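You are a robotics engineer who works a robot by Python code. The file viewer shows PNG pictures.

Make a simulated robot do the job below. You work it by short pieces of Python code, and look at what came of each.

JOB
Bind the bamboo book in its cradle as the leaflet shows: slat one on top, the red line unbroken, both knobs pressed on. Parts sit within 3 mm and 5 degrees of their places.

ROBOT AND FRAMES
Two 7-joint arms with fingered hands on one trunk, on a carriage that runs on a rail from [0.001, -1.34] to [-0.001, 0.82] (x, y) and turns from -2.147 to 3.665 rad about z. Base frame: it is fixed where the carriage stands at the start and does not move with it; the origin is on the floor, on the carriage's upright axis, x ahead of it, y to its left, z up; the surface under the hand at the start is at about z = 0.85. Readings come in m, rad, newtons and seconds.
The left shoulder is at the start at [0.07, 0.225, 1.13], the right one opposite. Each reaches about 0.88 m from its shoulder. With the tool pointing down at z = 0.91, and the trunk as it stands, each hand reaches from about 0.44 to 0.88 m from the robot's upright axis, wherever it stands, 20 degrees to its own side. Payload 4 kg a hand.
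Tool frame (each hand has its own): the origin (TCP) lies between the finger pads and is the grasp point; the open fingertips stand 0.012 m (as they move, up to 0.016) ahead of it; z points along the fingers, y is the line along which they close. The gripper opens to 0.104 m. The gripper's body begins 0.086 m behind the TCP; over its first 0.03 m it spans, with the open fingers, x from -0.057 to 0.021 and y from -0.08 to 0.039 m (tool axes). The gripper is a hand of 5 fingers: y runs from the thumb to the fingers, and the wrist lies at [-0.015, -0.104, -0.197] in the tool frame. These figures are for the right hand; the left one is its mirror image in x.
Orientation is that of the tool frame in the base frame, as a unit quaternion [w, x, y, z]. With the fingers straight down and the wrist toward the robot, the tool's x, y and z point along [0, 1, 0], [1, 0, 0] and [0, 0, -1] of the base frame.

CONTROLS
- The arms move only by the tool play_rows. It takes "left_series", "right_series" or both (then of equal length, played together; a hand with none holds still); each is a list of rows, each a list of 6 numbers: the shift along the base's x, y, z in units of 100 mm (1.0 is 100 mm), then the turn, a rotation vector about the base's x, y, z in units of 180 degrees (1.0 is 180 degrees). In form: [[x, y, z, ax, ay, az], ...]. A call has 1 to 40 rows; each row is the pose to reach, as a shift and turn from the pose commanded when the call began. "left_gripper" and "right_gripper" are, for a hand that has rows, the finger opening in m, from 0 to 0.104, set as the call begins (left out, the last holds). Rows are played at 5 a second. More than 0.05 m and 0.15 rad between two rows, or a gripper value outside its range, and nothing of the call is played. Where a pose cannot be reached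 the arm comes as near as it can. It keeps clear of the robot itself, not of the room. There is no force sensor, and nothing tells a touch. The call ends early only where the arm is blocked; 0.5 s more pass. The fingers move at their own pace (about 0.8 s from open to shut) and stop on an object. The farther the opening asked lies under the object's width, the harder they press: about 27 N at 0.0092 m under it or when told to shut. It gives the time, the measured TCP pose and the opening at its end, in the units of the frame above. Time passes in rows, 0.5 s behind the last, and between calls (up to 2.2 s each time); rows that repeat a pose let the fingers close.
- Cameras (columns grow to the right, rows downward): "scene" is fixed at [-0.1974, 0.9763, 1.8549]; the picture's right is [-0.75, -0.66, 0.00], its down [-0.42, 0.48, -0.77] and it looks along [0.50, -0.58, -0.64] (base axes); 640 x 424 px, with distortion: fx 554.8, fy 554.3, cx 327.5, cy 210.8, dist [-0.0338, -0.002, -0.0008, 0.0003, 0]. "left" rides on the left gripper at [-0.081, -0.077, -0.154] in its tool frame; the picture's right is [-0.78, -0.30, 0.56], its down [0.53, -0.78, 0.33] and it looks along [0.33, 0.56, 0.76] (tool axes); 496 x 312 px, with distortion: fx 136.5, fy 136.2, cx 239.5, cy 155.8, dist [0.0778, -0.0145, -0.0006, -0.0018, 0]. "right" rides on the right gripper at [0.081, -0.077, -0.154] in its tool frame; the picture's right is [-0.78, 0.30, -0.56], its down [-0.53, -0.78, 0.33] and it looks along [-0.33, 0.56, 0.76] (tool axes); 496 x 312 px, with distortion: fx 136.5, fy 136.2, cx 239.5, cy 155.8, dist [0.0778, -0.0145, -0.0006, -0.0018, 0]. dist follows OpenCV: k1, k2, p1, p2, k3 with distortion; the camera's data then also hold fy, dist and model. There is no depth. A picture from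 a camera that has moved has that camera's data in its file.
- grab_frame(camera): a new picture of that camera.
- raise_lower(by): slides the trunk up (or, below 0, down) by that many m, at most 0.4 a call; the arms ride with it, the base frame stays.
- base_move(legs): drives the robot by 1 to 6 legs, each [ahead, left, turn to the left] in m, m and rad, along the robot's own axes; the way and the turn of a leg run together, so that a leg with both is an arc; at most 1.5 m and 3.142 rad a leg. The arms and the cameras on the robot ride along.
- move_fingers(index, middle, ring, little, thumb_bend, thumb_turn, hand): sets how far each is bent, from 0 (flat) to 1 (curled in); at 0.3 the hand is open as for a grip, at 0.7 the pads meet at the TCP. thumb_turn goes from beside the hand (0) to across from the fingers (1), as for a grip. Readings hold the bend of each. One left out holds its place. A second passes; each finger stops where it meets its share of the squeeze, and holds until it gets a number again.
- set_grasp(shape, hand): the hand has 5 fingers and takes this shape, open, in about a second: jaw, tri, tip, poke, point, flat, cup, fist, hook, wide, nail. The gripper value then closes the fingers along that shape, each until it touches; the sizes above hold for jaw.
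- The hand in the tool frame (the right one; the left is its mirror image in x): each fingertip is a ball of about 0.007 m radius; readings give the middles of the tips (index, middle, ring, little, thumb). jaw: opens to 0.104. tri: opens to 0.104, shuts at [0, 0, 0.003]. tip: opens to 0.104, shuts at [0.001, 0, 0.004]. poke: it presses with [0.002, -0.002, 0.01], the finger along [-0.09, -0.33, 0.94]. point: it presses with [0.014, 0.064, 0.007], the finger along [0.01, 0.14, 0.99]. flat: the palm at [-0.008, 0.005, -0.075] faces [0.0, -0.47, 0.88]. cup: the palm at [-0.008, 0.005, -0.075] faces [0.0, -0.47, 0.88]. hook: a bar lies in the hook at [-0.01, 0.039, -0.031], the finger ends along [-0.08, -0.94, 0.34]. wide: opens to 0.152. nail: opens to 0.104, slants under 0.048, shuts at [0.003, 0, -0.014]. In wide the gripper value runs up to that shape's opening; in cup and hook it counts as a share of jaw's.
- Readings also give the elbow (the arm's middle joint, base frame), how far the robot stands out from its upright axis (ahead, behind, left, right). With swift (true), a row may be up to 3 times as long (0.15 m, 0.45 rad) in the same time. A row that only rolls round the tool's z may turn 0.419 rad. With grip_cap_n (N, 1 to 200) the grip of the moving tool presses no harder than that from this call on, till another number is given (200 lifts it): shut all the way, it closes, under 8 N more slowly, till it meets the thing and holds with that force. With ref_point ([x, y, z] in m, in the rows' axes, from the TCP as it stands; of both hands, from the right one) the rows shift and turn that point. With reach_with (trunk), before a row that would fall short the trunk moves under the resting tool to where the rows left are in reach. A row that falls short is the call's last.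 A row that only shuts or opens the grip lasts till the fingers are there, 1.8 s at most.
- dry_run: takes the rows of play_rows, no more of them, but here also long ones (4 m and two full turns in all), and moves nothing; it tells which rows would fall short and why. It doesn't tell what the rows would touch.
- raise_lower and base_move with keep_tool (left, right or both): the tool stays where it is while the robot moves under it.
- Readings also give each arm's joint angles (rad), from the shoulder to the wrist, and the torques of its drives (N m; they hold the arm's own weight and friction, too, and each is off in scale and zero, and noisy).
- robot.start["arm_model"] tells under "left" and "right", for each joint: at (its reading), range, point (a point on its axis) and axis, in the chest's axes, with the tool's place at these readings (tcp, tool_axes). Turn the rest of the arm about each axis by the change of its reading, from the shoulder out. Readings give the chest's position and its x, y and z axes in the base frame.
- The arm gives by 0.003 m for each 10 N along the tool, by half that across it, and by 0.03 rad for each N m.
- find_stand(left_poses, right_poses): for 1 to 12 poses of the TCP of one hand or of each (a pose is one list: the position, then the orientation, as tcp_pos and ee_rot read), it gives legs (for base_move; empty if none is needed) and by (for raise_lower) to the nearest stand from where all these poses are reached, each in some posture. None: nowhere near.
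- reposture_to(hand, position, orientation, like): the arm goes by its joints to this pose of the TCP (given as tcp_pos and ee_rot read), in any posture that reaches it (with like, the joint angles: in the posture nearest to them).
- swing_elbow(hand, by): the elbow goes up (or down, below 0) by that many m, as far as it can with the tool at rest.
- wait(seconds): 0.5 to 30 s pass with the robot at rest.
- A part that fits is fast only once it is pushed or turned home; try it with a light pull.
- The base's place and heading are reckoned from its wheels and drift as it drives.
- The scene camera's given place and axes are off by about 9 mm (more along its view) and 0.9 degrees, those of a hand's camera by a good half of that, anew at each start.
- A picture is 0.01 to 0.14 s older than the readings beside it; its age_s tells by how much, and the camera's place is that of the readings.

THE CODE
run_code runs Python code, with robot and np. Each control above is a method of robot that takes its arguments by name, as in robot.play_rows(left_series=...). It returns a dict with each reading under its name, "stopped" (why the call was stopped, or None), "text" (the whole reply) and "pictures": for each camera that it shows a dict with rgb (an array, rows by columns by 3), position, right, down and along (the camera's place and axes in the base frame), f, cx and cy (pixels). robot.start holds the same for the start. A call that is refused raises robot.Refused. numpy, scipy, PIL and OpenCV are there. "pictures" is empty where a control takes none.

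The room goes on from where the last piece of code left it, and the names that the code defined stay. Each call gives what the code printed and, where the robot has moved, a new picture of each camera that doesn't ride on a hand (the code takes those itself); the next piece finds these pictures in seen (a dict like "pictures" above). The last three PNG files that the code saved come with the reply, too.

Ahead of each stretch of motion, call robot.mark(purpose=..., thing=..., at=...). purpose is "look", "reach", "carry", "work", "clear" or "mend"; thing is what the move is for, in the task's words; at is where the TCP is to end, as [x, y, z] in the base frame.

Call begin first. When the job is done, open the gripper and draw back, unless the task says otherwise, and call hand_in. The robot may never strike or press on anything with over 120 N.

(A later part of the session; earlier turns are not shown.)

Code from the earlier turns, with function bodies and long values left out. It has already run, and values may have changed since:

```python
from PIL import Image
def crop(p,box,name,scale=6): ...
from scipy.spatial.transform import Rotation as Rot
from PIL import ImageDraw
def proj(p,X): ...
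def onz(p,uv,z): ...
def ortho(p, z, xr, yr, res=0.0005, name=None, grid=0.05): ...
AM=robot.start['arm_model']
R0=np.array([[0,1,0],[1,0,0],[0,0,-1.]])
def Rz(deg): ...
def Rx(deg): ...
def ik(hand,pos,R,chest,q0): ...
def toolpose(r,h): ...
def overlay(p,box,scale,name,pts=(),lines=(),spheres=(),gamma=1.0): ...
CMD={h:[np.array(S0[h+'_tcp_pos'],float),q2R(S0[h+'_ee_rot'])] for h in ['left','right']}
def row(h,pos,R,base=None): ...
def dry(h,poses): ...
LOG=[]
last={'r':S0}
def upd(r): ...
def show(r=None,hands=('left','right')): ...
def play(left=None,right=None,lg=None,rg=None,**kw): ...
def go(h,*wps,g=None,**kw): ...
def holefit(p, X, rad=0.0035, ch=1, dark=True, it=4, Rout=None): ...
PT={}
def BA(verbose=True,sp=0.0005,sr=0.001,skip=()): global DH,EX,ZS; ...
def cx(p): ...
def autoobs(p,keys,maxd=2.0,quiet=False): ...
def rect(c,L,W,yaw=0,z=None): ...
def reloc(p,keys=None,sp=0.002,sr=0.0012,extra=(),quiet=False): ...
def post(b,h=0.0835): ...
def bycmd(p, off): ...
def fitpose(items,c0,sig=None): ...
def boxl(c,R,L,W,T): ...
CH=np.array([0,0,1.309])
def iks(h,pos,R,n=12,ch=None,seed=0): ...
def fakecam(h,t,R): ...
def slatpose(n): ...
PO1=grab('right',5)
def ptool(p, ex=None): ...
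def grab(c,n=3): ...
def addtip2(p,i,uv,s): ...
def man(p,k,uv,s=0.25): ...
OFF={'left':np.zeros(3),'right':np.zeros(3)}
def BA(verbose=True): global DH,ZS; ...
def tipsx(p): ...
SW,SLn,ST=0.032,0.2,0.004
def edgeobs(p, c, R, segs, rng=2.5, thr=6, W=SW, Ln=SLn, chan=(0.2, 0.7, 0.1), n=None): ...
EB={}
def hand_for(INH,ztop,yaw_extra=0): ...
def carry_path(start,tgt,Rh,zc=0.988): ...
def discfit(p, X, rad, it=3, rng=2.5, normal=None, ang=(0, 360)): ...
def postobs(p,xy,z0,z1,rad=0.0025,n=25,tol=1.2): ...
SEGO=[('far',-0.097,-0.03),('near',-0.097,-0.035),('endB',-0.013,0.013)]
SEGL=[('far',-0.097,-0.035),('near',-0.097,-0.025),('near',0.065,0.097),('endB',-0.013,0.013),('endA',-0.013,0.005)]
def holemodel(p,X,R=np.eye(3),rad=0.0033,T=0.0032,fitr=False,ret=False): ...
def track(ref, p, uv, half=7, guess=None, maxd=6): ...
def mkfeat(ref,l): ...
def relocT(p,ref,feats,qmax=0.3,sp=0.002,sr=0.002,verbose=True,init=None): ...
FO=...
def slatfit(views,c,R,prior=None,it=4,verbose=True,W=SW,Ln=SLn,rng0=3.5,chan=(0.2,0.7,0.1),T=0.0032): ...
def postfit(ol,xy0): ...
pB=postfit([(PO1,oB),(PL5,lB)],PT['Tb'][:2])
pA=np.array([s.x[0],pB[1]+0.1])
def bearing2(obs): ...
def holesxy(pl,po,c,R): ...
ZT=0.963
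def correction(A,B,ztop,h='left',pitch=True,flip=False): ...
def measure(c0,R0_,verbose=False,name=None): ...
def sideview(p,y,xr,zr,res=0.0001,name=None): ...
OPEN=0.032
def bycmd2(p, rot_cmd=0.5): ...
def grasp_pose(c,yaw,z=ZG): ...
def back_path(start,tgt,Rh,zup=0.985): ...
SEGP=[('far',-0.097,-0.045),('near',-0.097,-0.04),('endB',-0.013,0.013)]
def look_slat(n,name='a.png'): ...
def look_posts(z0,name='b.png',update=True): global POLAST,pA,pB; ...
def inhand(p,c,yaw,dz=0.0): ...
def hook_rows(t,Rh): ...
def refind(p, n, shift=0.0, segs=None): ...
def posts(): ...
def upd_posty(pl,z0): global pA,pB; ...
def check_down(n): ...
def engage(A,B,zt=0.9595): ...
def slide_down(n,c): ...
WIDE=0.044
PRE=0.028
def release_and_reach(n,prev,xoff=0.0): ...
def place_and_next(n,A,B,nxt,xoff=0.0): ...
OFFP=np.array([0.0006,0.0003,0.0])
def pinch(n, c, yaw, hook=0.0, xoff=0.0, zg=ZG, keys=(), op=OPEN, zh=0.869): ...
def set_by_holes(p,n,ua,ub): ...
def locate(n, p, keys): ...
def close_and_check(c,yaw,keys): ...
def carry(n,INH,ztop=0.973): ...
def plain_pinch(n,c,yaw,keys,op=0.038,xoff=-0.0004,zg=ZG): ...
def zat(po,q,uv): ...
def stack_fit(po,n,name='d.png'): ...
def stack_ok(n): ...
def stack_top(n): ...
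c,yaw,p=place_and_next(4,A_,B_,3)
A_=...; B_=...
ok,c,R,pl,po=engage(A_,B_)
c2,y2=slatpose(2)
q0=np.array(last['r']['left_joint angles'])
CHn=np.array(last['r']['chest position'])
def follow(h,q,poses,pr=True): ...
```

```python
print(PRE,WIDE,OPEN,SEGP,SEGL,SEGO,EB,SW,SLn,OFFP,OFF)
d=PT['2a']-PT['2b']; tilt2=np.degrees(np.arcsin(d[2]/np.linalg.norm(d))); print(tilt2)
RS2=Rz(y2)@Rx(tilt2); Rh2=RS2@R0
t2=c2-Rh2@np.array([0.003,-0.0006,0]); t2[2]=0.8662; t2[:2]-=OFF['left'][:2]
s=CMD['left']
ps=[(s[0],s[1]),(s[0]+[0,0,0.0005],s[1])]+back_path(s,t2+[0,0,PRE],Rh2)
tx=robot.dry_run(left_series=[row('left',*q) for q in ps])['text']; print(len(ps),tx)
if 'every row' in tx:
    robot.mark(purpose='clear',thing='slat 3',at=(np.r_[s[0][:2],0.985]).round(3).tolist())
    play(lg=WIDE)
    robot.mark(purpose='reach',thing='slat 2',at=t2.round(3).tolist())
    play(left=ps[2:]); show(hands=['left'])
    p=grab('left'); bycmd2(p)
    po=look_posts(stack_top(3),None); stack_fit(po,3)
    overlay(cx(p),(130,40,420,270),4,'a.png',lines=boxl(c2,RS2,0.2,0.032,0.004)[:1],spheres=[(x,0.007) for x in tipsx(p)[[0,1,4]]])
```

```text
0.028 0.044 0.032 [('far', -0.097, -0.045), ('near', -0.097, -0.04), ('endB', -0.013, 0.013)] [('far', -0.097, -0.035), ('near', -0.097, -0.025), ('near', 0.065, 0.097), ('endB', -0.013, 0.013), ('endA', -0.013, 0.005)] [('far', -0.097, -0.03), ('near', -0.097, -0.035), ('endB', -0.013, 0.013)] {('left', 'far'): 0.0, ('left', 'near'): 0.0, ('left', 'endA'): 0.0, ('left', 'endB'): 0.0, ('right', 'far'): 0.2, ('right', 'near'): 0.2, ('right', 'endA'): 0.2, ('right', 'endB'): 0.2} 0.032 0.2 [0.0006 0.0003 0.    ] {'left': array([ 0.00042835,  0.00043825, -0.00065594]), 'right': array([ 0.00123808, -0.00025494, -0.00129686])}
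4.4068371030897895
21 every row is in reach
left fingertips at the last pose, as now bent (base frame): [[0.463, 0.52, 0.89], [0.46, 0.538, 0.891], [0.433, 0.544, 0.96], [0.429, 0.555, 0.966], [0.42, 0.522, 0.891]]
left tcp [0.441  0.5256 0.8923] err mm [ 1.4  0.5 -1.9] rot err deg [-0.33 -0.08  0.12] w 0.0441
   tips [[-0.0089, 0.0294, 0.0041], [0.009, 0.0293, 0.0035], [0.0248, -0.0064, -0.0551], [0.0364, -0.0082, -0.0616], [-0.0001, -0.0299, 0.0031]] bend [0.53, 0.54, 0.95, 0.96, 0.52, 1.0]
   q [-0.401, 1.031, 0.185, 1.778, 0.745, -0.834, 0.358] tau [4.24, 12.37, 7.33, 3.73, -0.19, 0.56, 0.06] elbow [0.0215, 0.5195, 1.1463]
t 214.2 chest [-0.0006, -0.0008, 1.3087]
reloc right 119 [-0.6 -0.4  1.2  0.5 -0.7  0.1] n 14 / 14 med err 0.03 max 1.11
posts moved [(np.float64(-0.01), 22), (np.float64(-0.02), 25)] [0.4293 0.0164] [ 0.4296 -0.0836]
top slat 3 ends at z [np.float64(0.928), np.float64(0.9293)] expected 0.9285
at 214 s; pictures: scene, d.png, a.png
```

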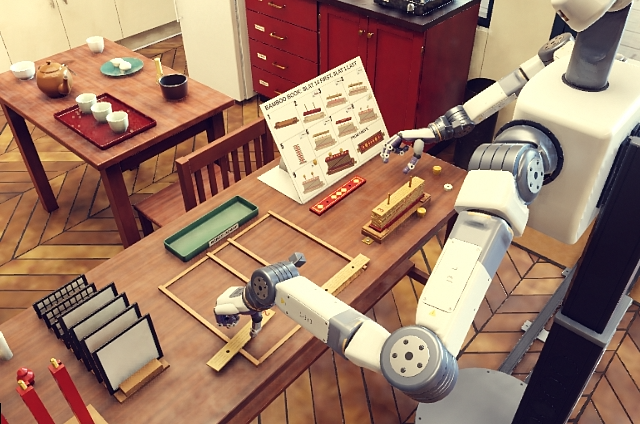

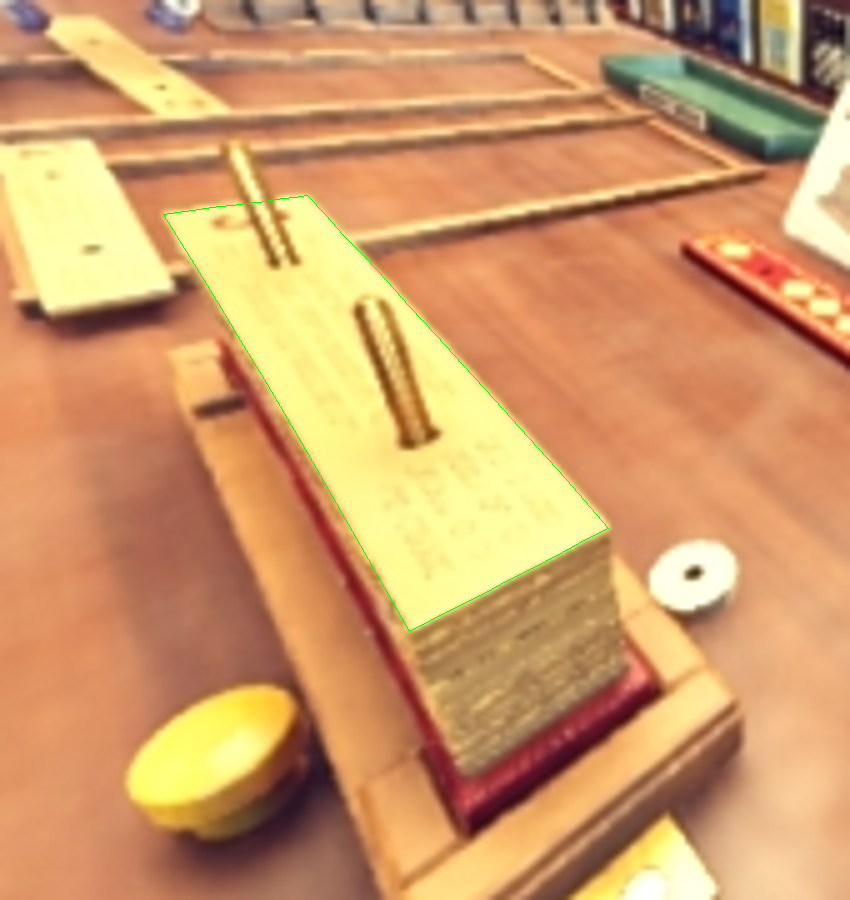

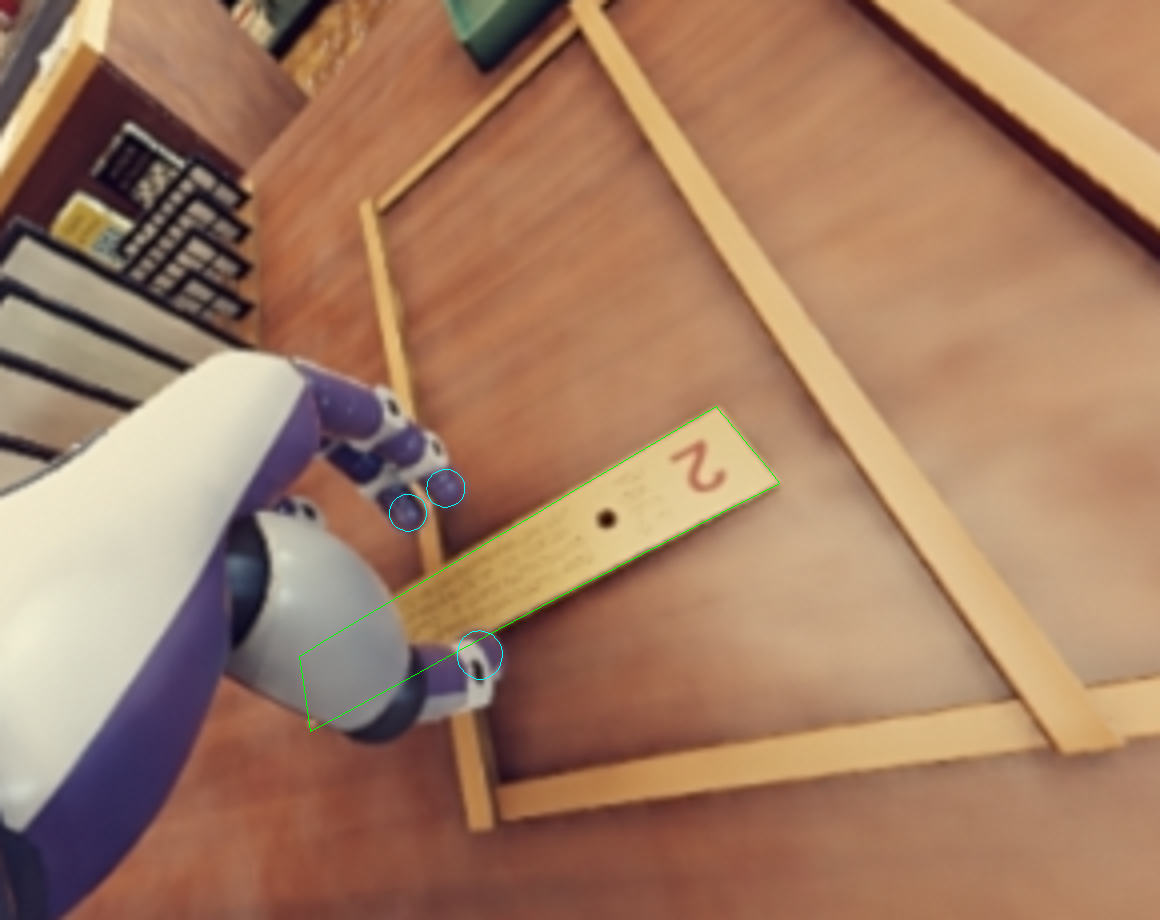

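```python
c,R=slatfit([(p,SEGP+[('far',-0.04,0.02)],'b')],c2,RS2,prior=(c2,RS2,np.array([.01,.01,.0005,.005,.002,.1])),verbose=True)
print((c-c2)*1000, Rot.from_matrix(R).as_euler('ZXY',degrees=True))
im=ortho(cx(p),0.8592,(0.36,0.52),(0.42,0.64),0.0002,'a.png',0.01)
I=Image.open('a.png'); d=ImageDraw.Draw(I)
for tp in [(-0.009,0.026),(0.009,0.026),(0,-0.026)]:
    X=t2+np.r_[OFF['left'][:2],0]+Rh2@np.array([tp[0],tp[1],0.004]); u=(0.64-X[1])/0.0002; v=(0.52-X[0])/0.0002; d.ellipse([u-35,v-35,u+35,v+35],outline=(0,255,0)); print(X)
I.save('a.png')
```

```text
left {'endB': (8, 0.21), 'far': (37, -0.1), 'near': (19, -0.19)}
   left hole b [281.03 169.21] [-0.02  0.03]
slat [0.4402 0.5281 0.8619] rot deg [4.43 0.33 8.82] sd [0.35 0.18 0.46] [0.28 0.11 0.31]
[ 1.29271122 -0.25901994 -0.02972652] [ 8.82342986  4.43756151 -0.01282456]
[0.46710616 0.52129351 0.86152028]
[0.46410568 0.53898769 0.86290337]
[0.41433782 0.52144683 0.86221183]
at 214 s; pictures: a.png
```

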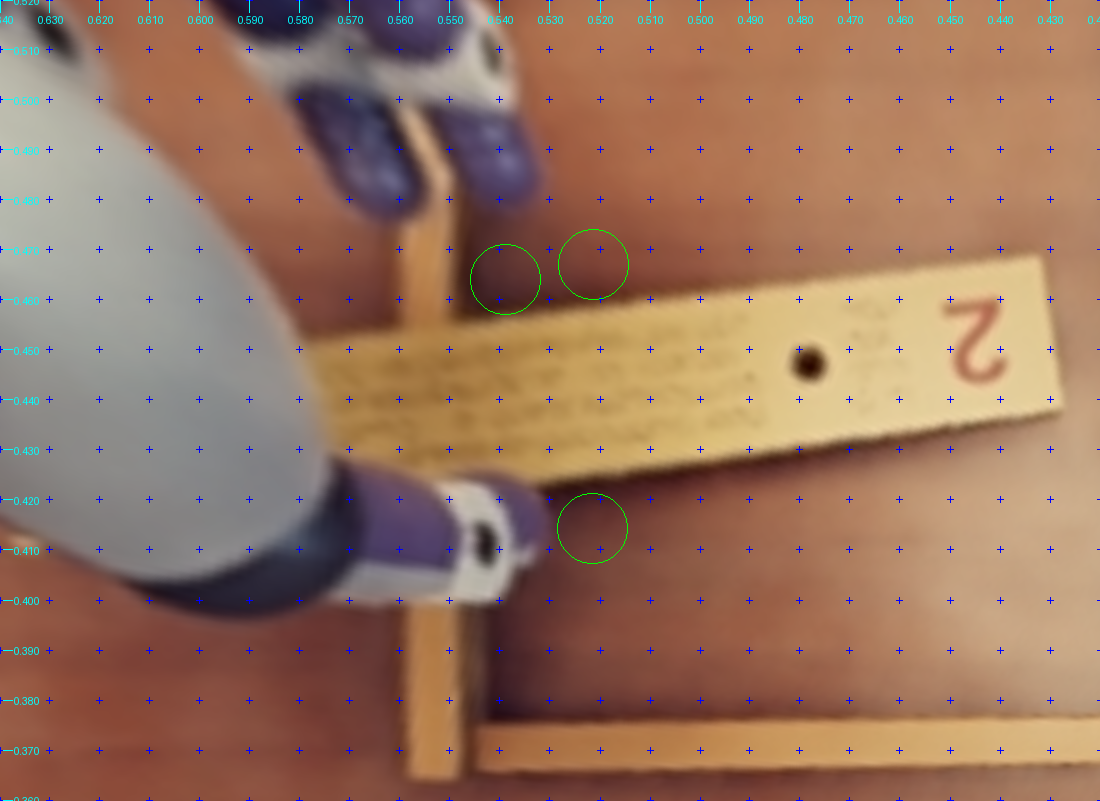

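```python
c2m=c.copy(); RS2m=Rz(9.0)@Rx(4.4); Rh2=RS2m@R0
t2=c2m-Rh2@np.array([0.0035,-0.0006,0]); t2[2]=0.8668; t2[:2]-=OFF['left'][:2]; t2[0]-=0.0003
go('left',(t2,Rh2),step=0.012,g=0.04); show(hands=['left'])
tt,_=toolpose(last['r'],'left')
if tt[2]<0.8668+0.003:
    play(lg=0.026); show(hands=['left'])
    p2=grab('left'); bycmd2(p2)
    c1,R1=slatfit([(p2,SEGP+[('far',-0.04,-0.025)],'b')],c2m,RS2m,prior=(c2m,RS2m,np.array([.01,.01,.0005,.005,.002,.1])),verbose=True)
    t,Rt=ptool(p2); INH2=(Rt.T@(c1-t),Rt.T@R1); print('in hand',(INH2[0]*1000).round(1),np.degrees(Rot.from_matrix(R0@INH2[1]).as_rotvec()).round(2))
    overlay(cx(p2),(180,120,350,250),6,'b.png',spheres=[(x,0.007) for x in tipsx(p2)[[0,1,4]]],lines=boxl(c1,R1,0.2,0.032,0.004)[:1])
```

```text
left tcp [0.4416 0.5237 0.8658] err mm [ 1.  -0.6 -1. ] rot err deg [-0.09  0.04  0.42] w 0.0391
   tips [[-0.0081, 0.0265, 0.0048], [0.0082, 0.0271, 0.0031], [0.0247, -0.0074, -0.0564], [0.0367, -0.0081, -0.061], [-0.0001, -0.028, 0.0038]] bend [0.55, 0.55, 0.95, 0.96, 0.56, 1.0]
   q [-0.356, 0.995, 0.115, 1.721, 0.716, -0.791, 0.333] tau [4.12, 12.48, 7.05, 3.83, -0.17, 0.61, 0.06] elbow [0.0252, 0.5134, 1.1284]
t 215.5 chest [-0.0007, -0.0007, 1.3087]
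left tcp [0.4416 0.5236 0.8658] err mm [ 1.  -0.7 -1. ] rot err deg [-0.09  0.04  0.42] w 0.0287
   tips [[-0.0083, 0.022, 0.0046], [0.0084, 0.0223, 0.0043], [0.0254, -0.0073, -0.0605], [0.0358, -0.0077, -0.0663], [-0.0003, -0.021, 0.003]] bend [0.59, 0.59, 0.98, 0.99, 0.6, 1.0]
   q [-0.356, 0.995, 0.117, 1.721, 0.714, -0.789, 0.333] tau [4.57, 13.33, 6.82, 3.55, -0.07, 0.44, 0.0] elbow [0.0251, 0.5114, 1.13]
t 216.6 chest [-0.0007, -0.0007, 1.3087]
   left {'endB': (8, 0.11), 'far': (22, -0.3), 'near': (19, -0.5)}
   left hole b [270.54 163.72] [0.01 0.04]
slat [0.4418 0.5286 0.8622] rot deg [4.3  0.34 9.49] sd [0.53 0.22 0.57] [0.29 0.12 0.45]
in hand [3.7 1.4 4.2] [0.03 0.05 0.37]
at 217 s; pictures: scene, b.png
```

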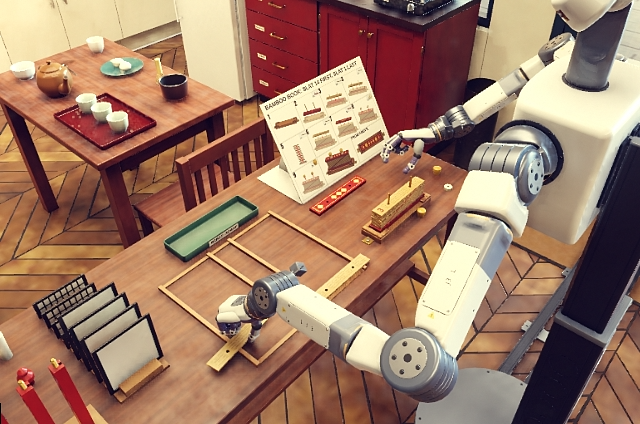

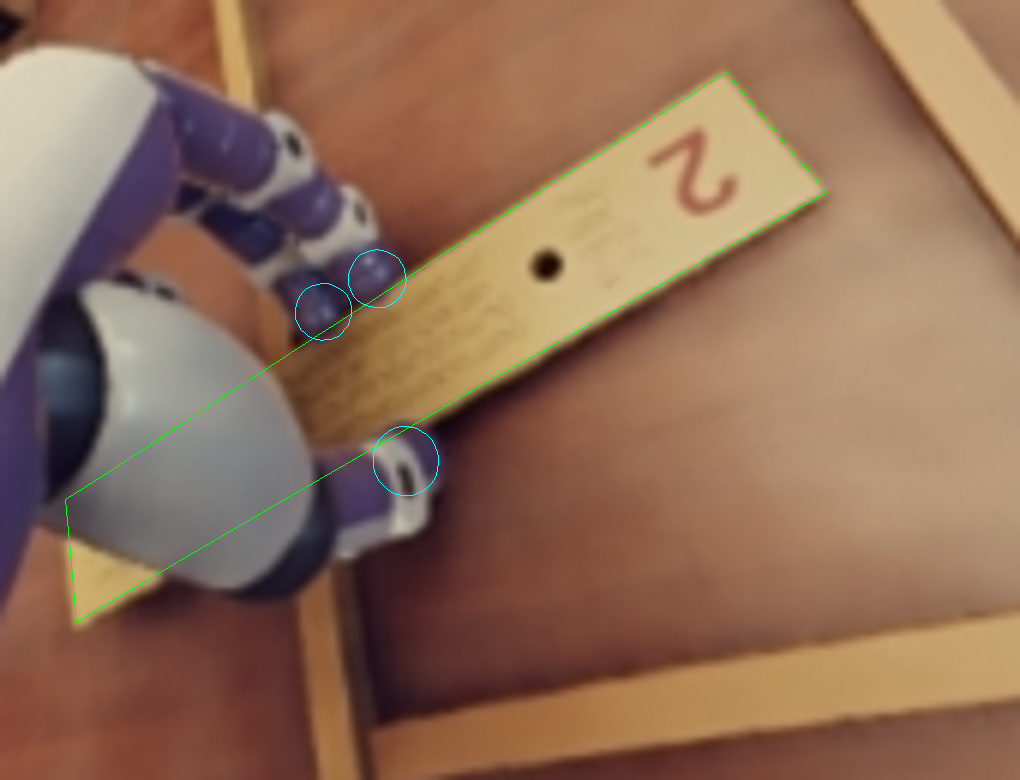

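```python
pc,py=posts()
INH2=(np.array([0.0037,0.0006,0.0042]),INH2[1])
yh=py-180-0.2; RhE=Rz(yh)@R0
hov=np.r_[pc[:2],0.973]-RhE@INH2[0]-OFFP
s=CMD['left']
def smooth(u): return u*u*(3-2*u)
def turnpath(s,n=27,zc=0.996):
    out=[(s[0]+[0,0,0.008],s[1]),(s[0]+[0,-0.001,0.022],Rz(8)@Rx(3.5)@R0)]
    P0=out[-1][0]; P3=np.r_[hov[:2],zc]; P1=P0+[0.02,-0.06,0.12]; P2=P3+[0.06,0.22,0.0]
    v=np.ones(n); v[0]=0.6; v[-1]=0.3; v[-2]=0.65; v[-3]=0.9; us=np.cumsum(v)/v.sum()
    w=np.ones(n); w[0]=0.5; w[1]=0.85; w[-1]=0.2; w[-2]=0.55; w[-3]=0.85; ws=np.cumsum(w)/w.sum()
    for u,a in zip(us,ws):
        X=(1-u)**3*P0+3*u*(1-u)**2*P1+3*u*u*(1-u)*P2+u**3*P3
        out.append((X,Rz(8+(yh-8)*a)@Rx(3.5*max(0,1-4*a))@R0))
    return out
ps=turnpath(s,n=26)
print(max(np.linalg.norm(a[0]-b[0]) for a,b in zip(ps,ps[1:])),max(Rot.from_matrix(a[1]@b[1].T).magnitude() for a,b in zip(ps,ps[1:])))
o=follow('left',np.array(last['r']['left_joint angles']),ps)
r=dry('left',ps+[(hov,RhE),(hov-[0,0,0.04],RhE)])
```

```text
0.028550574402934334 0.13742291490297234
[0.441 0.524 0.875] 9 [-0.26  0.7   0.34  1.74  0.66 -1.02  0.01] 0.0 0.77
[0.441 0.523 0.889] 8 [-0.25  0.69  0.38  1.77  0.7  -1.07 -0.03] 0.0 0.75
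[0.442 0.518 0.897] 4 [-0.26  0.72  0.38  1.77  0.77 -1.07 -0.09] 0.0 0.74
[0.445 0.509 0.911] -3 [-0.27  0.78  0.37  1.78  0.89 -1.07 -0.18] 0.0 0.73
[0.447 0.497 0.923] -10 [-0.27  0.85  0.35  1.77  1.03 -1.07 -0.3 ] 0.0 0.74
[0.45  0.484 0.934] -18 [-0.27  0.92  0.32  1.77  1.17 -1.06 -0.41] 0.0 0.75
[0.452 0.469 0.943] -26 [-0.26  1.    0.26  1.76  1.31 -1.05 -0.51] 0.0 0.76
[0.455 0.452 0.952] -34 [-0.22  1.08  0.18  1.75  1.44 -1.04 -0.62] 0.0 0.77
[0.457 0.433 0.96 ] -42 [-0.15  1.15  0.07  1.74  1.56 -1.04 -0.72] 0.0 0.77
[0.459 0.413 0.967] -50 [-0.04  1.19 -0.06  1.74  1.64 -1.06 -0.82] 0.0 0.78
[0.461 0.392 0.972] -58 [ 0.1   1.21 -0.2   1.73  1.69 -1.1  -0.91] 0.0 0.78
[0.462 0.37  0.978] -65 [ 0.25  1.21 -0.36  1.73  1.74 -1.14 -0.99] 0.0 0.78
[0.464 0.347 0.982] -73 [ 0.43  1.2  -0.54  1.73  1.78 -1.18 -1.06] 0.0 0.78
[0.465 0.322 0.985] -81 [ 0.6   1.19 -0.73  1.72  1.82 -1.21 -1.13] 0.0 0.79
[0.465 0.297 0.988] -89 [ 0.77  1.15 -0.91  1.72  1.86 -1.25 -1.2 ] 0.0 0.76
[0.465 0.271 0.991] -97 [ 0.9   1.1  -1.06  1.71  1.89 -1.28 -1.26] 0.0 0.73
[0.465 0.244 0.993] -105 [ 1.01  1.04 -1.18  1.7   1.91 -1.31 -1.32] 0.0 0.7
[0.464 0.217 0.994] -113 [ 1.1   0.97 -1.27  1.68  1.93 -1.34 -1.38] 0.0 0.66
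[0.463 0.189 0.995] -120 [ 1.17  0.89 -1.35  1.66  1.95 -1.37 -1.44] 0.0 0.63
[0.461 0.161 0.996] -128 [ 1.22  0.8  -1.42  1.63  1.97 -1.4  -1.5 ] 0.0 0.6
[0.459 0.133 0.996] -136 [ 1.27  0.71 -1.49  1.6   1.99 -1.43 -1.56] 0.0 0.57
[0.455 0.105 0.996] -144 [ 1.31  0.61 -1.54  1.56  2.01 -1.46 -1.63] 0.0 0.54
[0.452 0.077 0.996] -152 [ 1.35  0.51 -1.59  1.52  2.03 -1.5  -1.7 ] 0.0 0.51
[0.447 0.048 0.996] -160 [ 1.38  0.4  -1.63  1.47  2.05 -1.53 -1.77] 0.0 0.48
[0.442 0.021 0.996] -167 [ 1.4   0.3  -1.68  1.41  2.06 -1.56 -1.85] 0.0 0.45
[ 0.436 -0.004  0.996] -174 [ 1.42  0.2  -1.71  1.36  2.08 -1.59 -1.92] 0.0 0.42
[ 0.432 -0.022  0.996] -178 [ 1.43  0.13 -1.72  1.32  2.08 -1.61 -1.96] 0.0 0.4
[ 0.429 -0.03   0.996] 180 [ 1.43  0.11 -1.73  1.3   2.08 -1.62 -1.98] 0.0 0.39
left hand would fall short: row 26, 27, 28, 29, 30 (row 26: joint 6, 7 at its end (1 is at the shoulder); short by 0.008 m and 1.815 rad; another posture of the arm reaches the last pose; with reach_with the robot looks for a place from which the rows are in reach)
left fingertips at the last pose, as now bent (base frame): [[0.408, -0.022, 0.933], [0.409, -0.039, 0.933], [0.437, -0.055, 0.997], [0.438, -0.065, 1.003], [0.451, -0.03, 0.934]]
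at 217 s; pictures: scene
```

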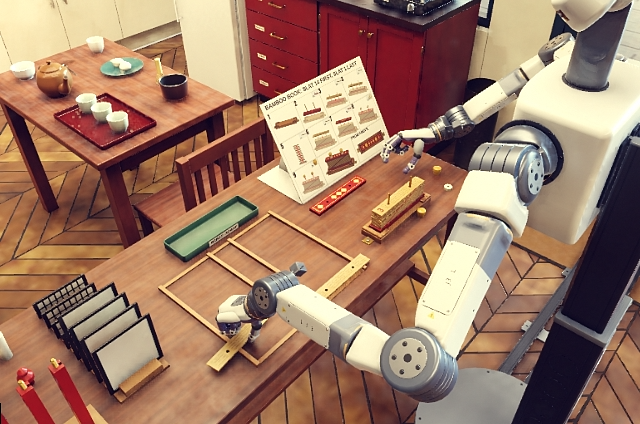

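```python
def rows(h,ps):
    out=[]; prev=np.zeros(3)
    for p_,R_ in ps:
        r=np.array(row(h,p_,R_)); v=r[3:]; n=np.linalg.norm(v)
        if n>1e-6:
            v2=v*(1-2/n)
            if np.linalg.norm(v2-prev)<np.linalg.norm(v-prev): v=v2
        prev=v; out.append([float(x) for x in np.r_[r[:3],v].round(6)])
    return out
def play(left=None,right=None,lg=None,rg=None,**kw):
    n=max(len(left or []),len(right or [])); a={}; ends={}
    for h,ps,g in [('left',left,lg),('right',right,rg)]:
        if ps is None and g is not None: ps=[tuple(CMD[h])]
        if ps is None: continue
        ps=list(ps)+[ps[-1]]*(n-len(ps)); a[h+'_series']=rows(h,ps); ends[h]=ps[-1]
        if g is not None: a[h+'_gripper']=g
    r=upd(robot.play_rows(**a,**kw))
    for h in ends: CMD[h]=[np.array(ends[h][0],float),ends[h][1].copy()]
    for line in r['text'].split('\n'):
        if any(w in line for w in['short','blocked','backed','stopped']): print('!!',line)
    return r
def dry(h,poses):
    r=robot.dry_run(**{h+'_series':rows(h,poses)}); print(r['text']); return r
print(np.array(rows('left',ps))[-6:])
r=dry('left',ps+[(hov,RhE),(hov-[0,0,0.04],RhE)])
```

```text
[[ 0.109531 -4.476292  1.295837 -0.011097  0.032963 -0.892676]
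 [ 0.063514 -4.758021  1.294912 -0.009159  0.034965 -0.936246]
 [ 0.009724 -5.037505  1.293568 -0.007026  0.036997 -0.97981 ]
 [-0.045665 -5.286215  1.292494 -0.005044  0.038751 -1.016835]
 [-0.089951 -5.463704  1.292055 -0.003671  0.0399   -1.04079 ]
 [-0.111638 -5.544923  1.292    -0.003153  0.04032  -1.0495  ]]
every row is in reach
left fingertips at the last pose, as now bent (base frame): [[0.408, -0.022, 0.933], [0.409, -0.039, 0.933], [0.437, -0.055, 0.997], [0.438, -0.065, 1.003], [0.451, -0.03, 0.934]]
at 217 s; pictures: scene
```

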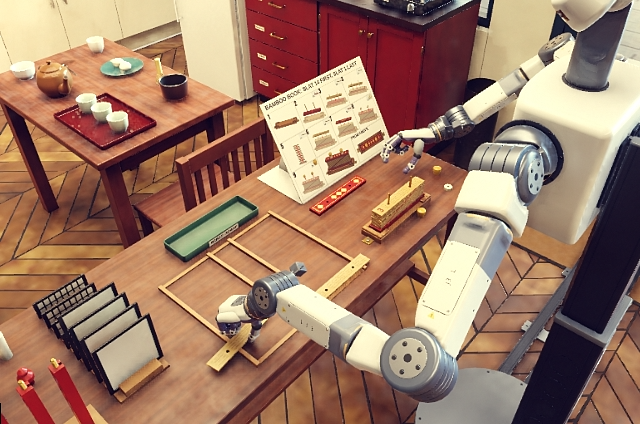

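```python
robot.mark(purpose='carry',thing='slat 2, turned half round, onto the posts',at=np.r_[hov[:2],stack_top(2)+0.005].round(3).tolist())
play(left=ps); show()
plh=grab('left',3); bycmd2(plh); poh=grab('right',3); relocT(poh,PO1,FO,init=EX[PO1['id']])
t,Rt=ptool(plh); cs=t+Rt@INH2[0]; Rs=Rt@INH2[1]
PL_=[np.array([[*q,stack_top(3)],[*q,ZT]]) for q in(pA,pB)]
overlay(cx(plh),(150,60,400,290),4,'a.png',lines=[rect(np.r_[pc[:2],stack_top(3)],0.2,0.032,py)]+PL_+boxl(cs,Rs,0.2,0.032,0.004)[:1],pts=[PT[k] for k in PT if k[0] in 'WK'])
overlay(cx(poh),(30,40,250,250),4,'b.png',lines=PL_+boxl(cs,Rs,0.2,0.032,0.004)[:1])
```

```text
left tcp [ 0.4302 -0.0302  0.9958] err mm [ 0.7  0.  -0.2] rot err deg [ 0.24  0.24 -0.11] w 0.0269
   tips [[-0.0092, 0.0191, 0.0037], [0.009, 0.0204, 0.0039], [0.0251, -0.0073, -0.0549], [0.0359, -0.008, -0.0606], [-0.0003, -0.021, 0.003]] bend [0.61, 0.6, 0.95, 0.96, 0.6, 1.0]
   q [1.262, 0.11, -1.482, 1.293, 1.868, -1.782, -1.911] tau [16.27, -1.4, 7.1, 1.89, 0.72, -0.38, 0.07] elbow [0.3946, 0.242, 1.2105]
right tcp [ 0.5285 -0.1575  0.9166] err mm [ 0.4 -0.3 -2.3] rot err deg [ 0.02  0.06 -0.01] w 0.051
   tips [[0.0095, 0.0325, 0.004], [-0.0084, 0.0334, 0.0037], [-0.0246, -0.0071, -0.0563], [-0.0361, -0.0085, -0.0624], [-0.0002, -0.0324, 0.003]] bend [0.51, 0.5, 0.95, 0.96, 0.51, 1.0]
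   q [1.147, 0.981, -1.92, 1.592, -2.454, -0.367, -2.082] tau [13.34, 3.13, 7.37, 1.97, 0.33, -1.46, 0.11] elbow [0.2509, -0.4966, 1.2194]
t 222.6 chest [-0.0008, -0.001, 1.3096]
reloc right 122 [-0.6  0.1  0.2  0.8 -0.5 -0.1] n 12 / 14 med err 0.03 max 1.54
at 223 s; pictures: scene, a.png, b.png
```

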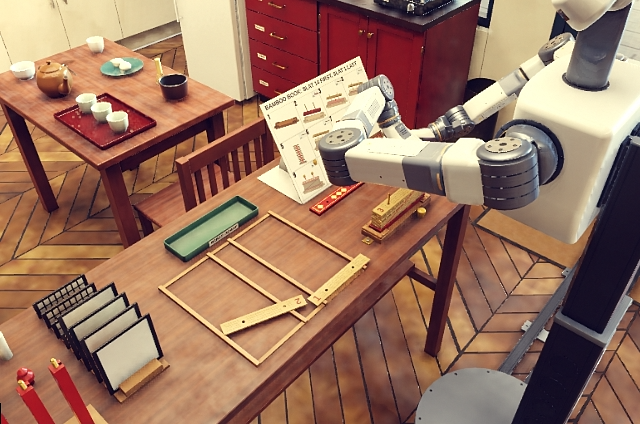

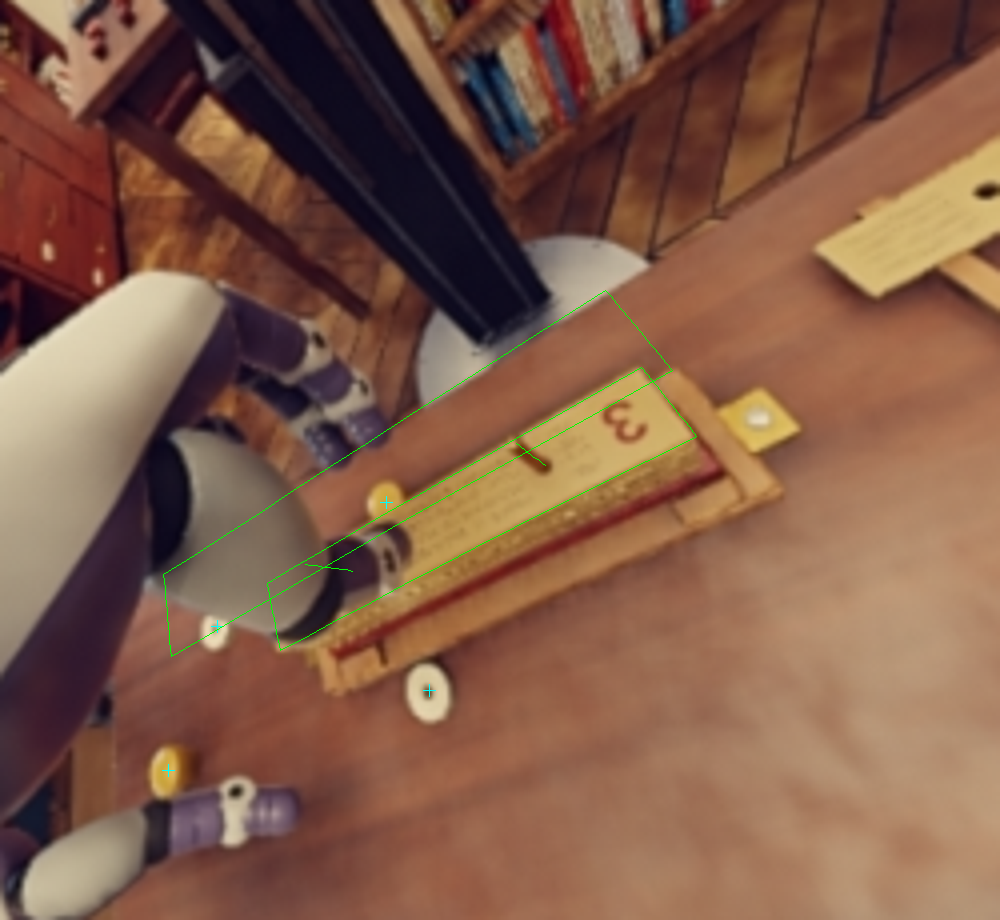

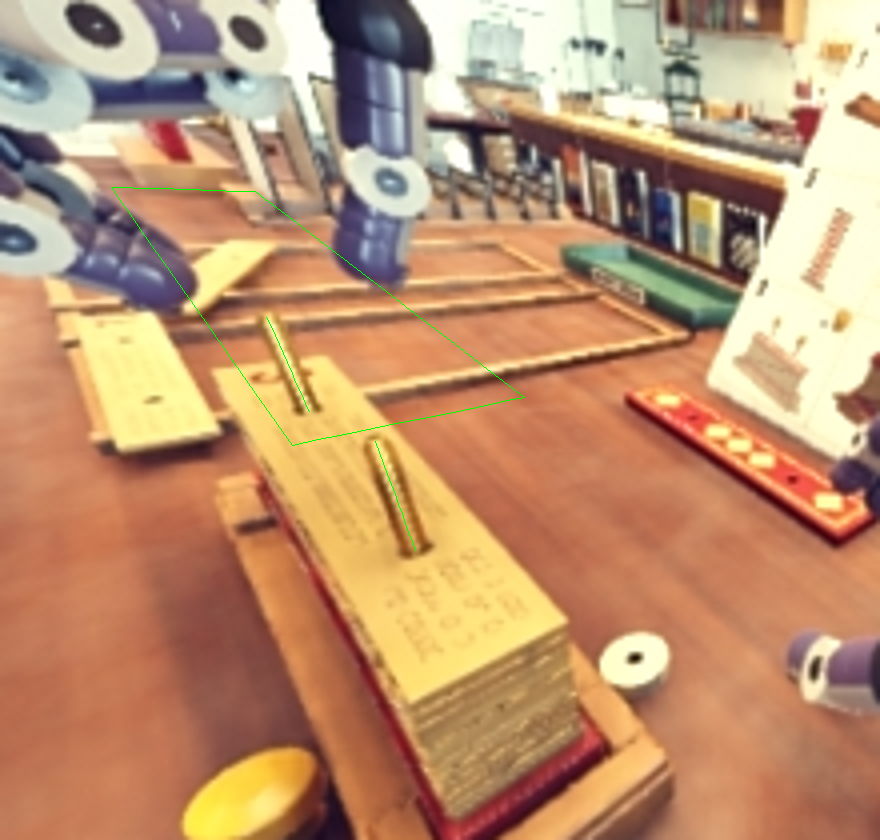

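```python
ps_=grab('scene',4)
ortho(cx(ps_),0.8632,(0.33,0.62),(0.12,0.64),0.0005,'a.png',0.02)
crop(ps_,(190,240,380,380),6,'b.png') if False else overlay(cx(ps_),(190,240,380,380),6,'b.png',lines=[rect(slatpose(1)[0],0.2,0.032,slatpose(1)[1])])
overlay(cx(plh),(300,0,496,200),5,'c.png',lines=[rect(slatpose(1)[0],0.2,0.032,slatpose(1)[1])])
for r_ in LOG[-40:]:
    if 'left_gripper_width' in r_: print(r_['t'],r_['left_gripper_width'],r_['left_tcp_pos'],r_['left_bend'])
```

```text
136.8 0.0442 [0.4308, -0.0435, 0.9129] [0.53, 0.53, 0.96, 0.97, 0.54, 1.0]
140.1 0.044 [0.6209, 0.2532, 0.8937] [0.53, 0.53, 0.95, 0.96, 0.54, 1.0]
141.1 0.0391 [0.623, 0.2503, 0.8657] [0.55, 0.56, 0.95, 0.96, 0.54, 1.0]
142.4 0.0288 [0.6231, 0.2503, 0.8658] [0.59, 0.6, 0.99, 1.0, 0.58, 1.0]
146.5 0.0271 [0.4313, -0.0461, 0.9737] [0.6, 0.6, 1.0, 1.0, 0.59, 1.0]
147.8 0.028 [0.4316, -0.0459, 0.963] [0.6, 0.6, 1.0, 1.0, 0.58, 1.0]
149.2 0.0279 [0.4304, -0.0459, 0.918] [0.6, 0.6, 1.0, 1.0, 0.59, 1.0]
150.5 0.0441 [0.4305, -0.0461, 0.9182] [0.53, 0.53, 0.96, 0.97, 0.53, 1.0]
154.3 0.0441 [0.4891, 0.4682, 0.8939] [0.53, 0.53, 0.95, 0.96, 0.53, 1.0]
157.0 0.0309 [0.4959, 0.467, 0.8672] [0.58, 0.57, 0.95, 0.96, 0.58, 1.0]
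158.0 0.0291 [0.497, 0.4671, 0.8646] [0.6, 0.6, 0.98, 0.99, 0.59, 1.0]
162.7 0.0282 [0.4286, -0.0439, 0.9747] [0.59, 0.59, 0.99, 1.0, 0.59, 1.0]
164.0 0.027 [0.4298, -0.0456, 0.9624] [0.59, 0.59, 1.0, 1.0, 0.6, 1.0]
165.4 0.0275 [0.4295, -0.0464, 0.9215] [0.59, 0.59, 1.0, 1.0, 0.6, 1.0]
166.9 0.0431 [0.4296, -0.0463, 0.9215] [0.53, 0.53, 0.95, 0.96, 0.54, 1.0]
171.0 0.0431 [0.5488, 0.4725, 0.8948] [0.53, 0.53, 0.95, 0.96, 0.54, 1.0]
172.1 0.0377 [0.5503, 0.4716, 0.8654] [0.55, 0.55, 0.95, 0.96, 0.56, 1.0]
173.2 0.0281 [0.5502, 0.4716, 0.8656] [0.59, 0.59, 0.98, 0.99, 0.6, 1.0]
177.9 0.028 [0.4278, -0.0444, 0.9736] [0.59, 0.59, 1.0, 1.0, 0.59, 1.0]
179.2 0.0281 [0.4297, -0.0456, 0.9625] [0.59, 0.59, 1.0, 1.0, 0.59, 1.0]
180.4 0.0283 [0.4293, -0.045, 0.9242] [0.59, 0.6, 1.0, 1.0, 0.6, 1.0]
181.7 0.0436 [0.4293, -0.0451, 0.9245] [0.53, 0.53, 0.96, 0.97, 0.53, 1.0]
186.0 0.0436 [0.6769, 0.4733, 0.8934] [0.53, 0.53, 0.95, 0.96, 0.53, 1.0]
187.9 0.0347 [0.6708, 0.4728, 0.8653] [0.57, 0.57, 0.95, 0.96, 0.57, 1.0]
188.8 0.0288 [0.6708, 0.4727, 0.8648] [0.59, 0.59, 0.98, 0.99, 0.59, 1.0]
193.6 0.0279 [0.4285, -0.0433, 0.9748] [0.59, 0.59, 1.0, 1.0, 0.6, 1.0]
194.7 0.0286 [0.4303, -0.0426, 0.9609] [0.59, 0.59, 1.0, 1.0, 0.59, 1.0]
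196.0 0.028 [0.43, -0.0448, 0.9279] [0.59, 0.59, 1.0, 1.0, 0.59, 1.0]
197.5 0.0446 [0.43, -0.0449, 0.9282] [0.53, 0.53, 0.96, 0.97, 0.53, 1.0]
200.3 0.0446 [0.492, 0.2469, 0.8936] [0.53, 0.53, 0.95, 0.96, 0.53, 1.0]
201.5 0.0395 [0.4922, 0.2447, 0.865] [0.55, 0.56, 0.95, 0.96, 0.54, 1.0]
202.8 0.0305 [0.4923, 0.2449, 0.8651] [0.6, 0.6, 0.99, 1.0, 0.58, 1.0]
206.4 0.0303 [0.4294, -0.0454, 0.9754] [0.6, 0.6, 1.0, 1.0, 0.59, 1.0]
207.6 0.0303 [0.4298, -0.0453, 0.9595] [0.6, 0.6, 1.0, 1.0, 0.59, 1.0]
208.7 0.0303 [0.4305, -0.0464, 0.9305] [0.6, 0.6, 1.0, 1.0, 0.59, 1.0]
210.0 0.0439 [0.4307, -0.0464, 0.9305] [0.53, 0.54, 0.96, 0.97, 0.52, 1.0]
214.2 0.0441 [0.441, 0.5256, 0.8923] [0.53, 0.54, 0.95, 0.96, 0.52, 1.0]
215.5 0.0391 [0.4416, 0.5237, 0.8658] [0.55, 0.55, 0.95, 0.96, 0.56, 1.0]
216.6 0.0287 [0.4416, 0.5236, 0.8658] [0.59, 0.59, 0.98, 0.99, 0.6, 1.0]
222.6 0.0269 [0.4302, -0.0302, 0.9958] [0.61, 0.6, 0.95, 0.96, 0.6, 1.0]
at 223 s; pictures: a.png, b.png, c.png
```

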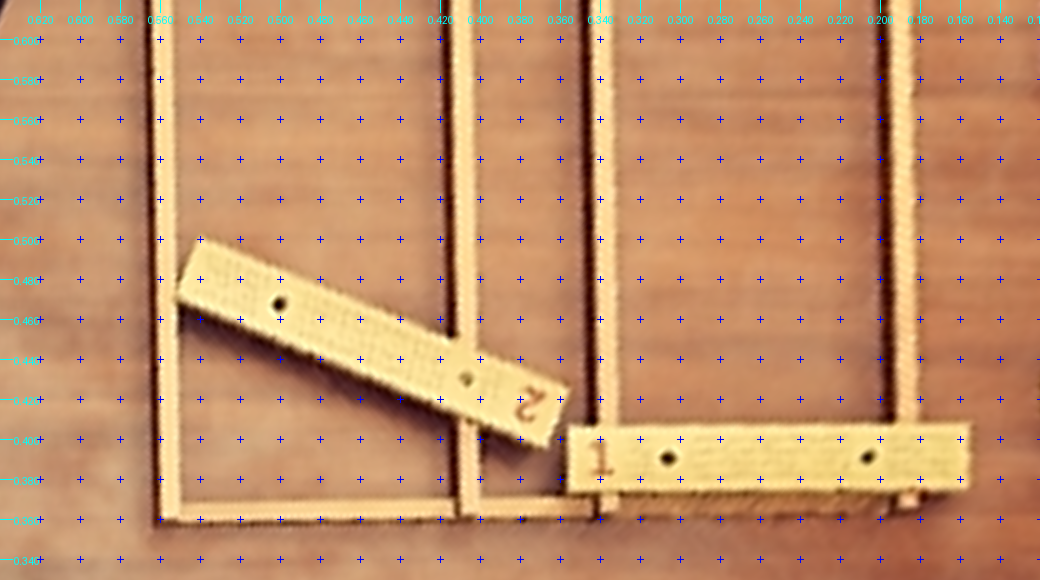

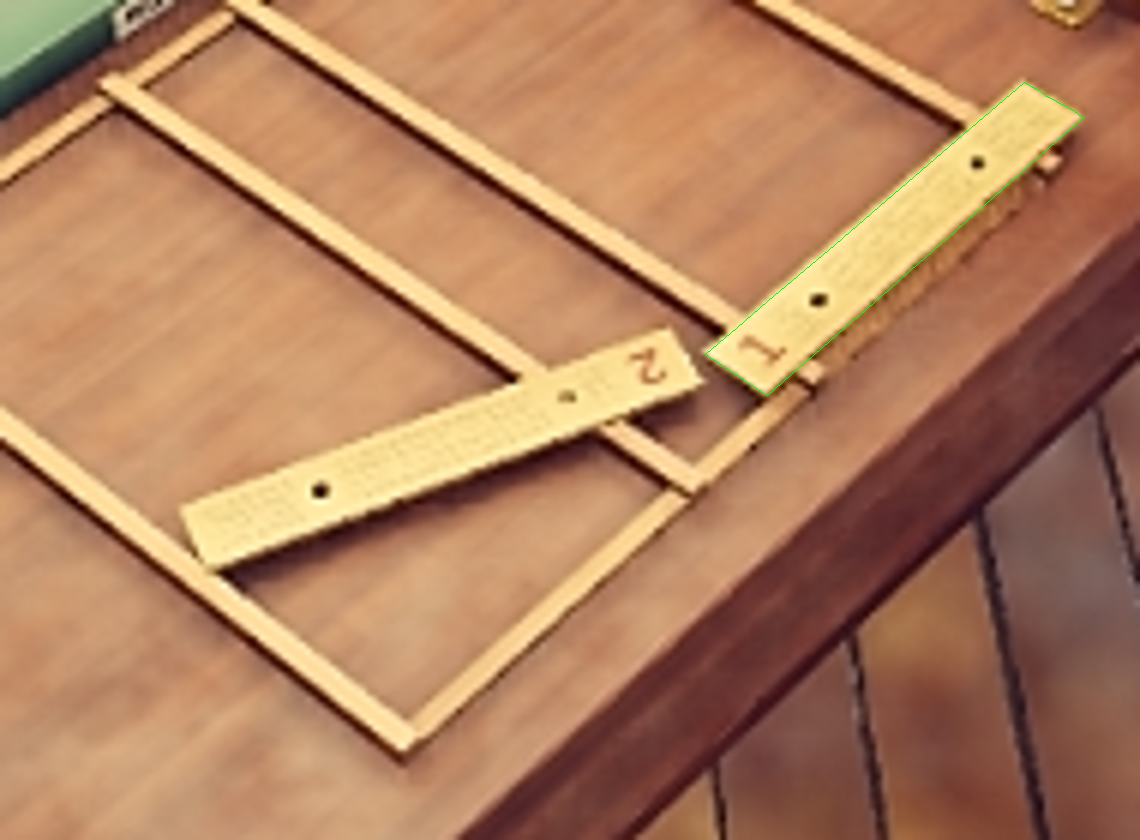

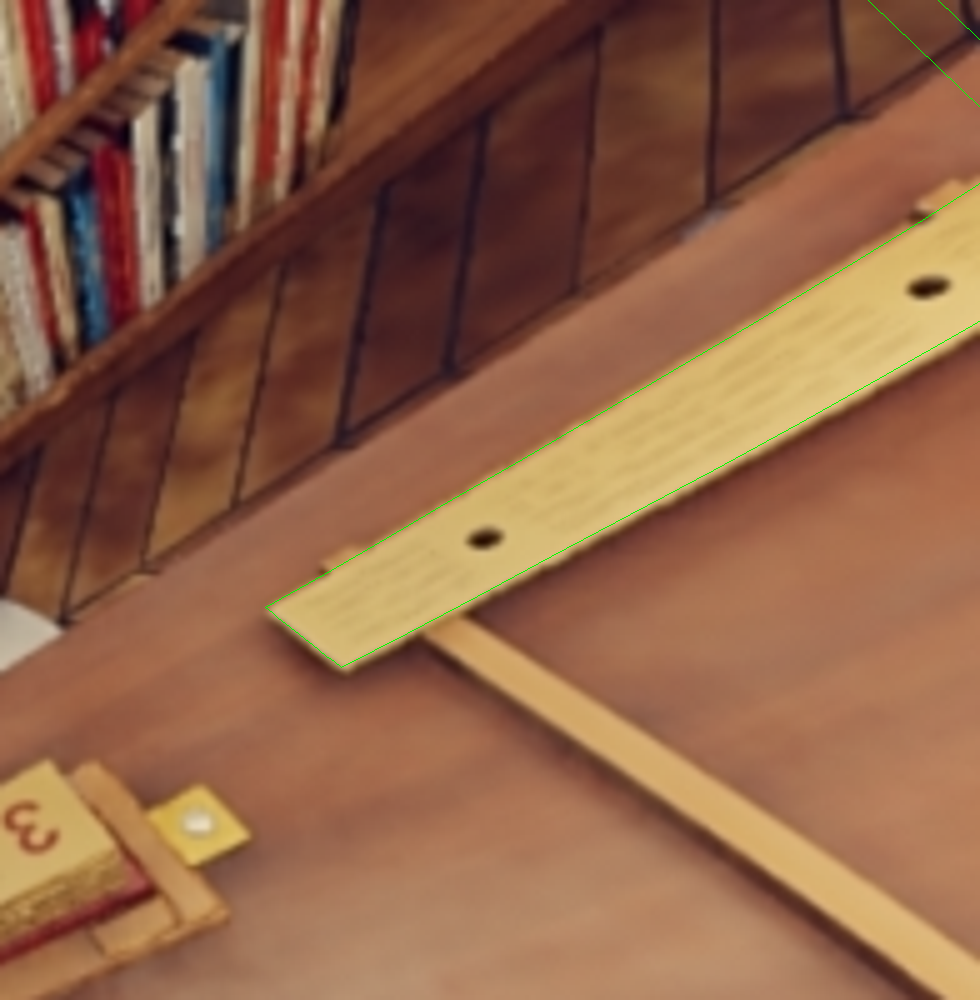

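```python
pcs=cx(ps_)
g=[np.array([0.468,0.500,0.8632]),np.array([0.430,0.407,0.8632])]
U=[holefit(ps_,X) for X in g]; print(U,[proj(pcs,X) for X in g])
for k in['1a','1b']: print(k,PT[k],onz(pcs,holefit(ps_,PT[k]),0.8632))
H=[onz(pcs,u if u is not None else proj(pcs,X),0.8632)[0] for u,X in zip(U,g)]; print(H,np.linalg.norm(H[0]-H[1]))
cn=(H[0]+H[1])/2; d=H[0]-H[1]; yn=np.degrees(np.arctan2(-d[0],d[1])); print(cn,yn)
segs=[('far',-0.09,0.09),('near',-0.09,0.09),('endA',-0.012,0.012),('endB',-0.012,0.012)]
overlay(cx(poh),(60,85,120,130),16,'a.png',lines=[rect(cn,0.2,0.032,yn),rect(slatpose(1)[0],0.2,0.032,slatpose(1)[1])])
po2=grab('right',6); relocT(po2,PO1,FO,init=EX[PO1['id']])
overlay(cx(po2),(60,85,120,130),16,'b.png')
```

```text
[array([242.91012659, 321.37468354]), array([284.18939398, 305.6578283 ])] [array([243.09816023, 321.20171688]), array([284.30667536, 305.84810188])]
1a [0.3897434  0.30607335 0.863263  ] [[0.39100882 0.30608383 0.8632    ]]
1b [0.39054104 0.20607654 0.86328525] [[0.39166666 0.20600081 0.8632    ]]
[array([0.46795101, 0.50061109, 0.8632    ]), array([0.4306038 , 0.40677188, 0.8632    ])] 0.10099807458376948
[0.4492774  0.45369148 0.8632    ] -21.702135692252863
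reloc right 124 [-0.6  0.1  0.2  0.8 -0.5 -0.1] n 12 / 14 med err 0.03 max 1.5
at 223 s; pictures: a.png, b.png
```

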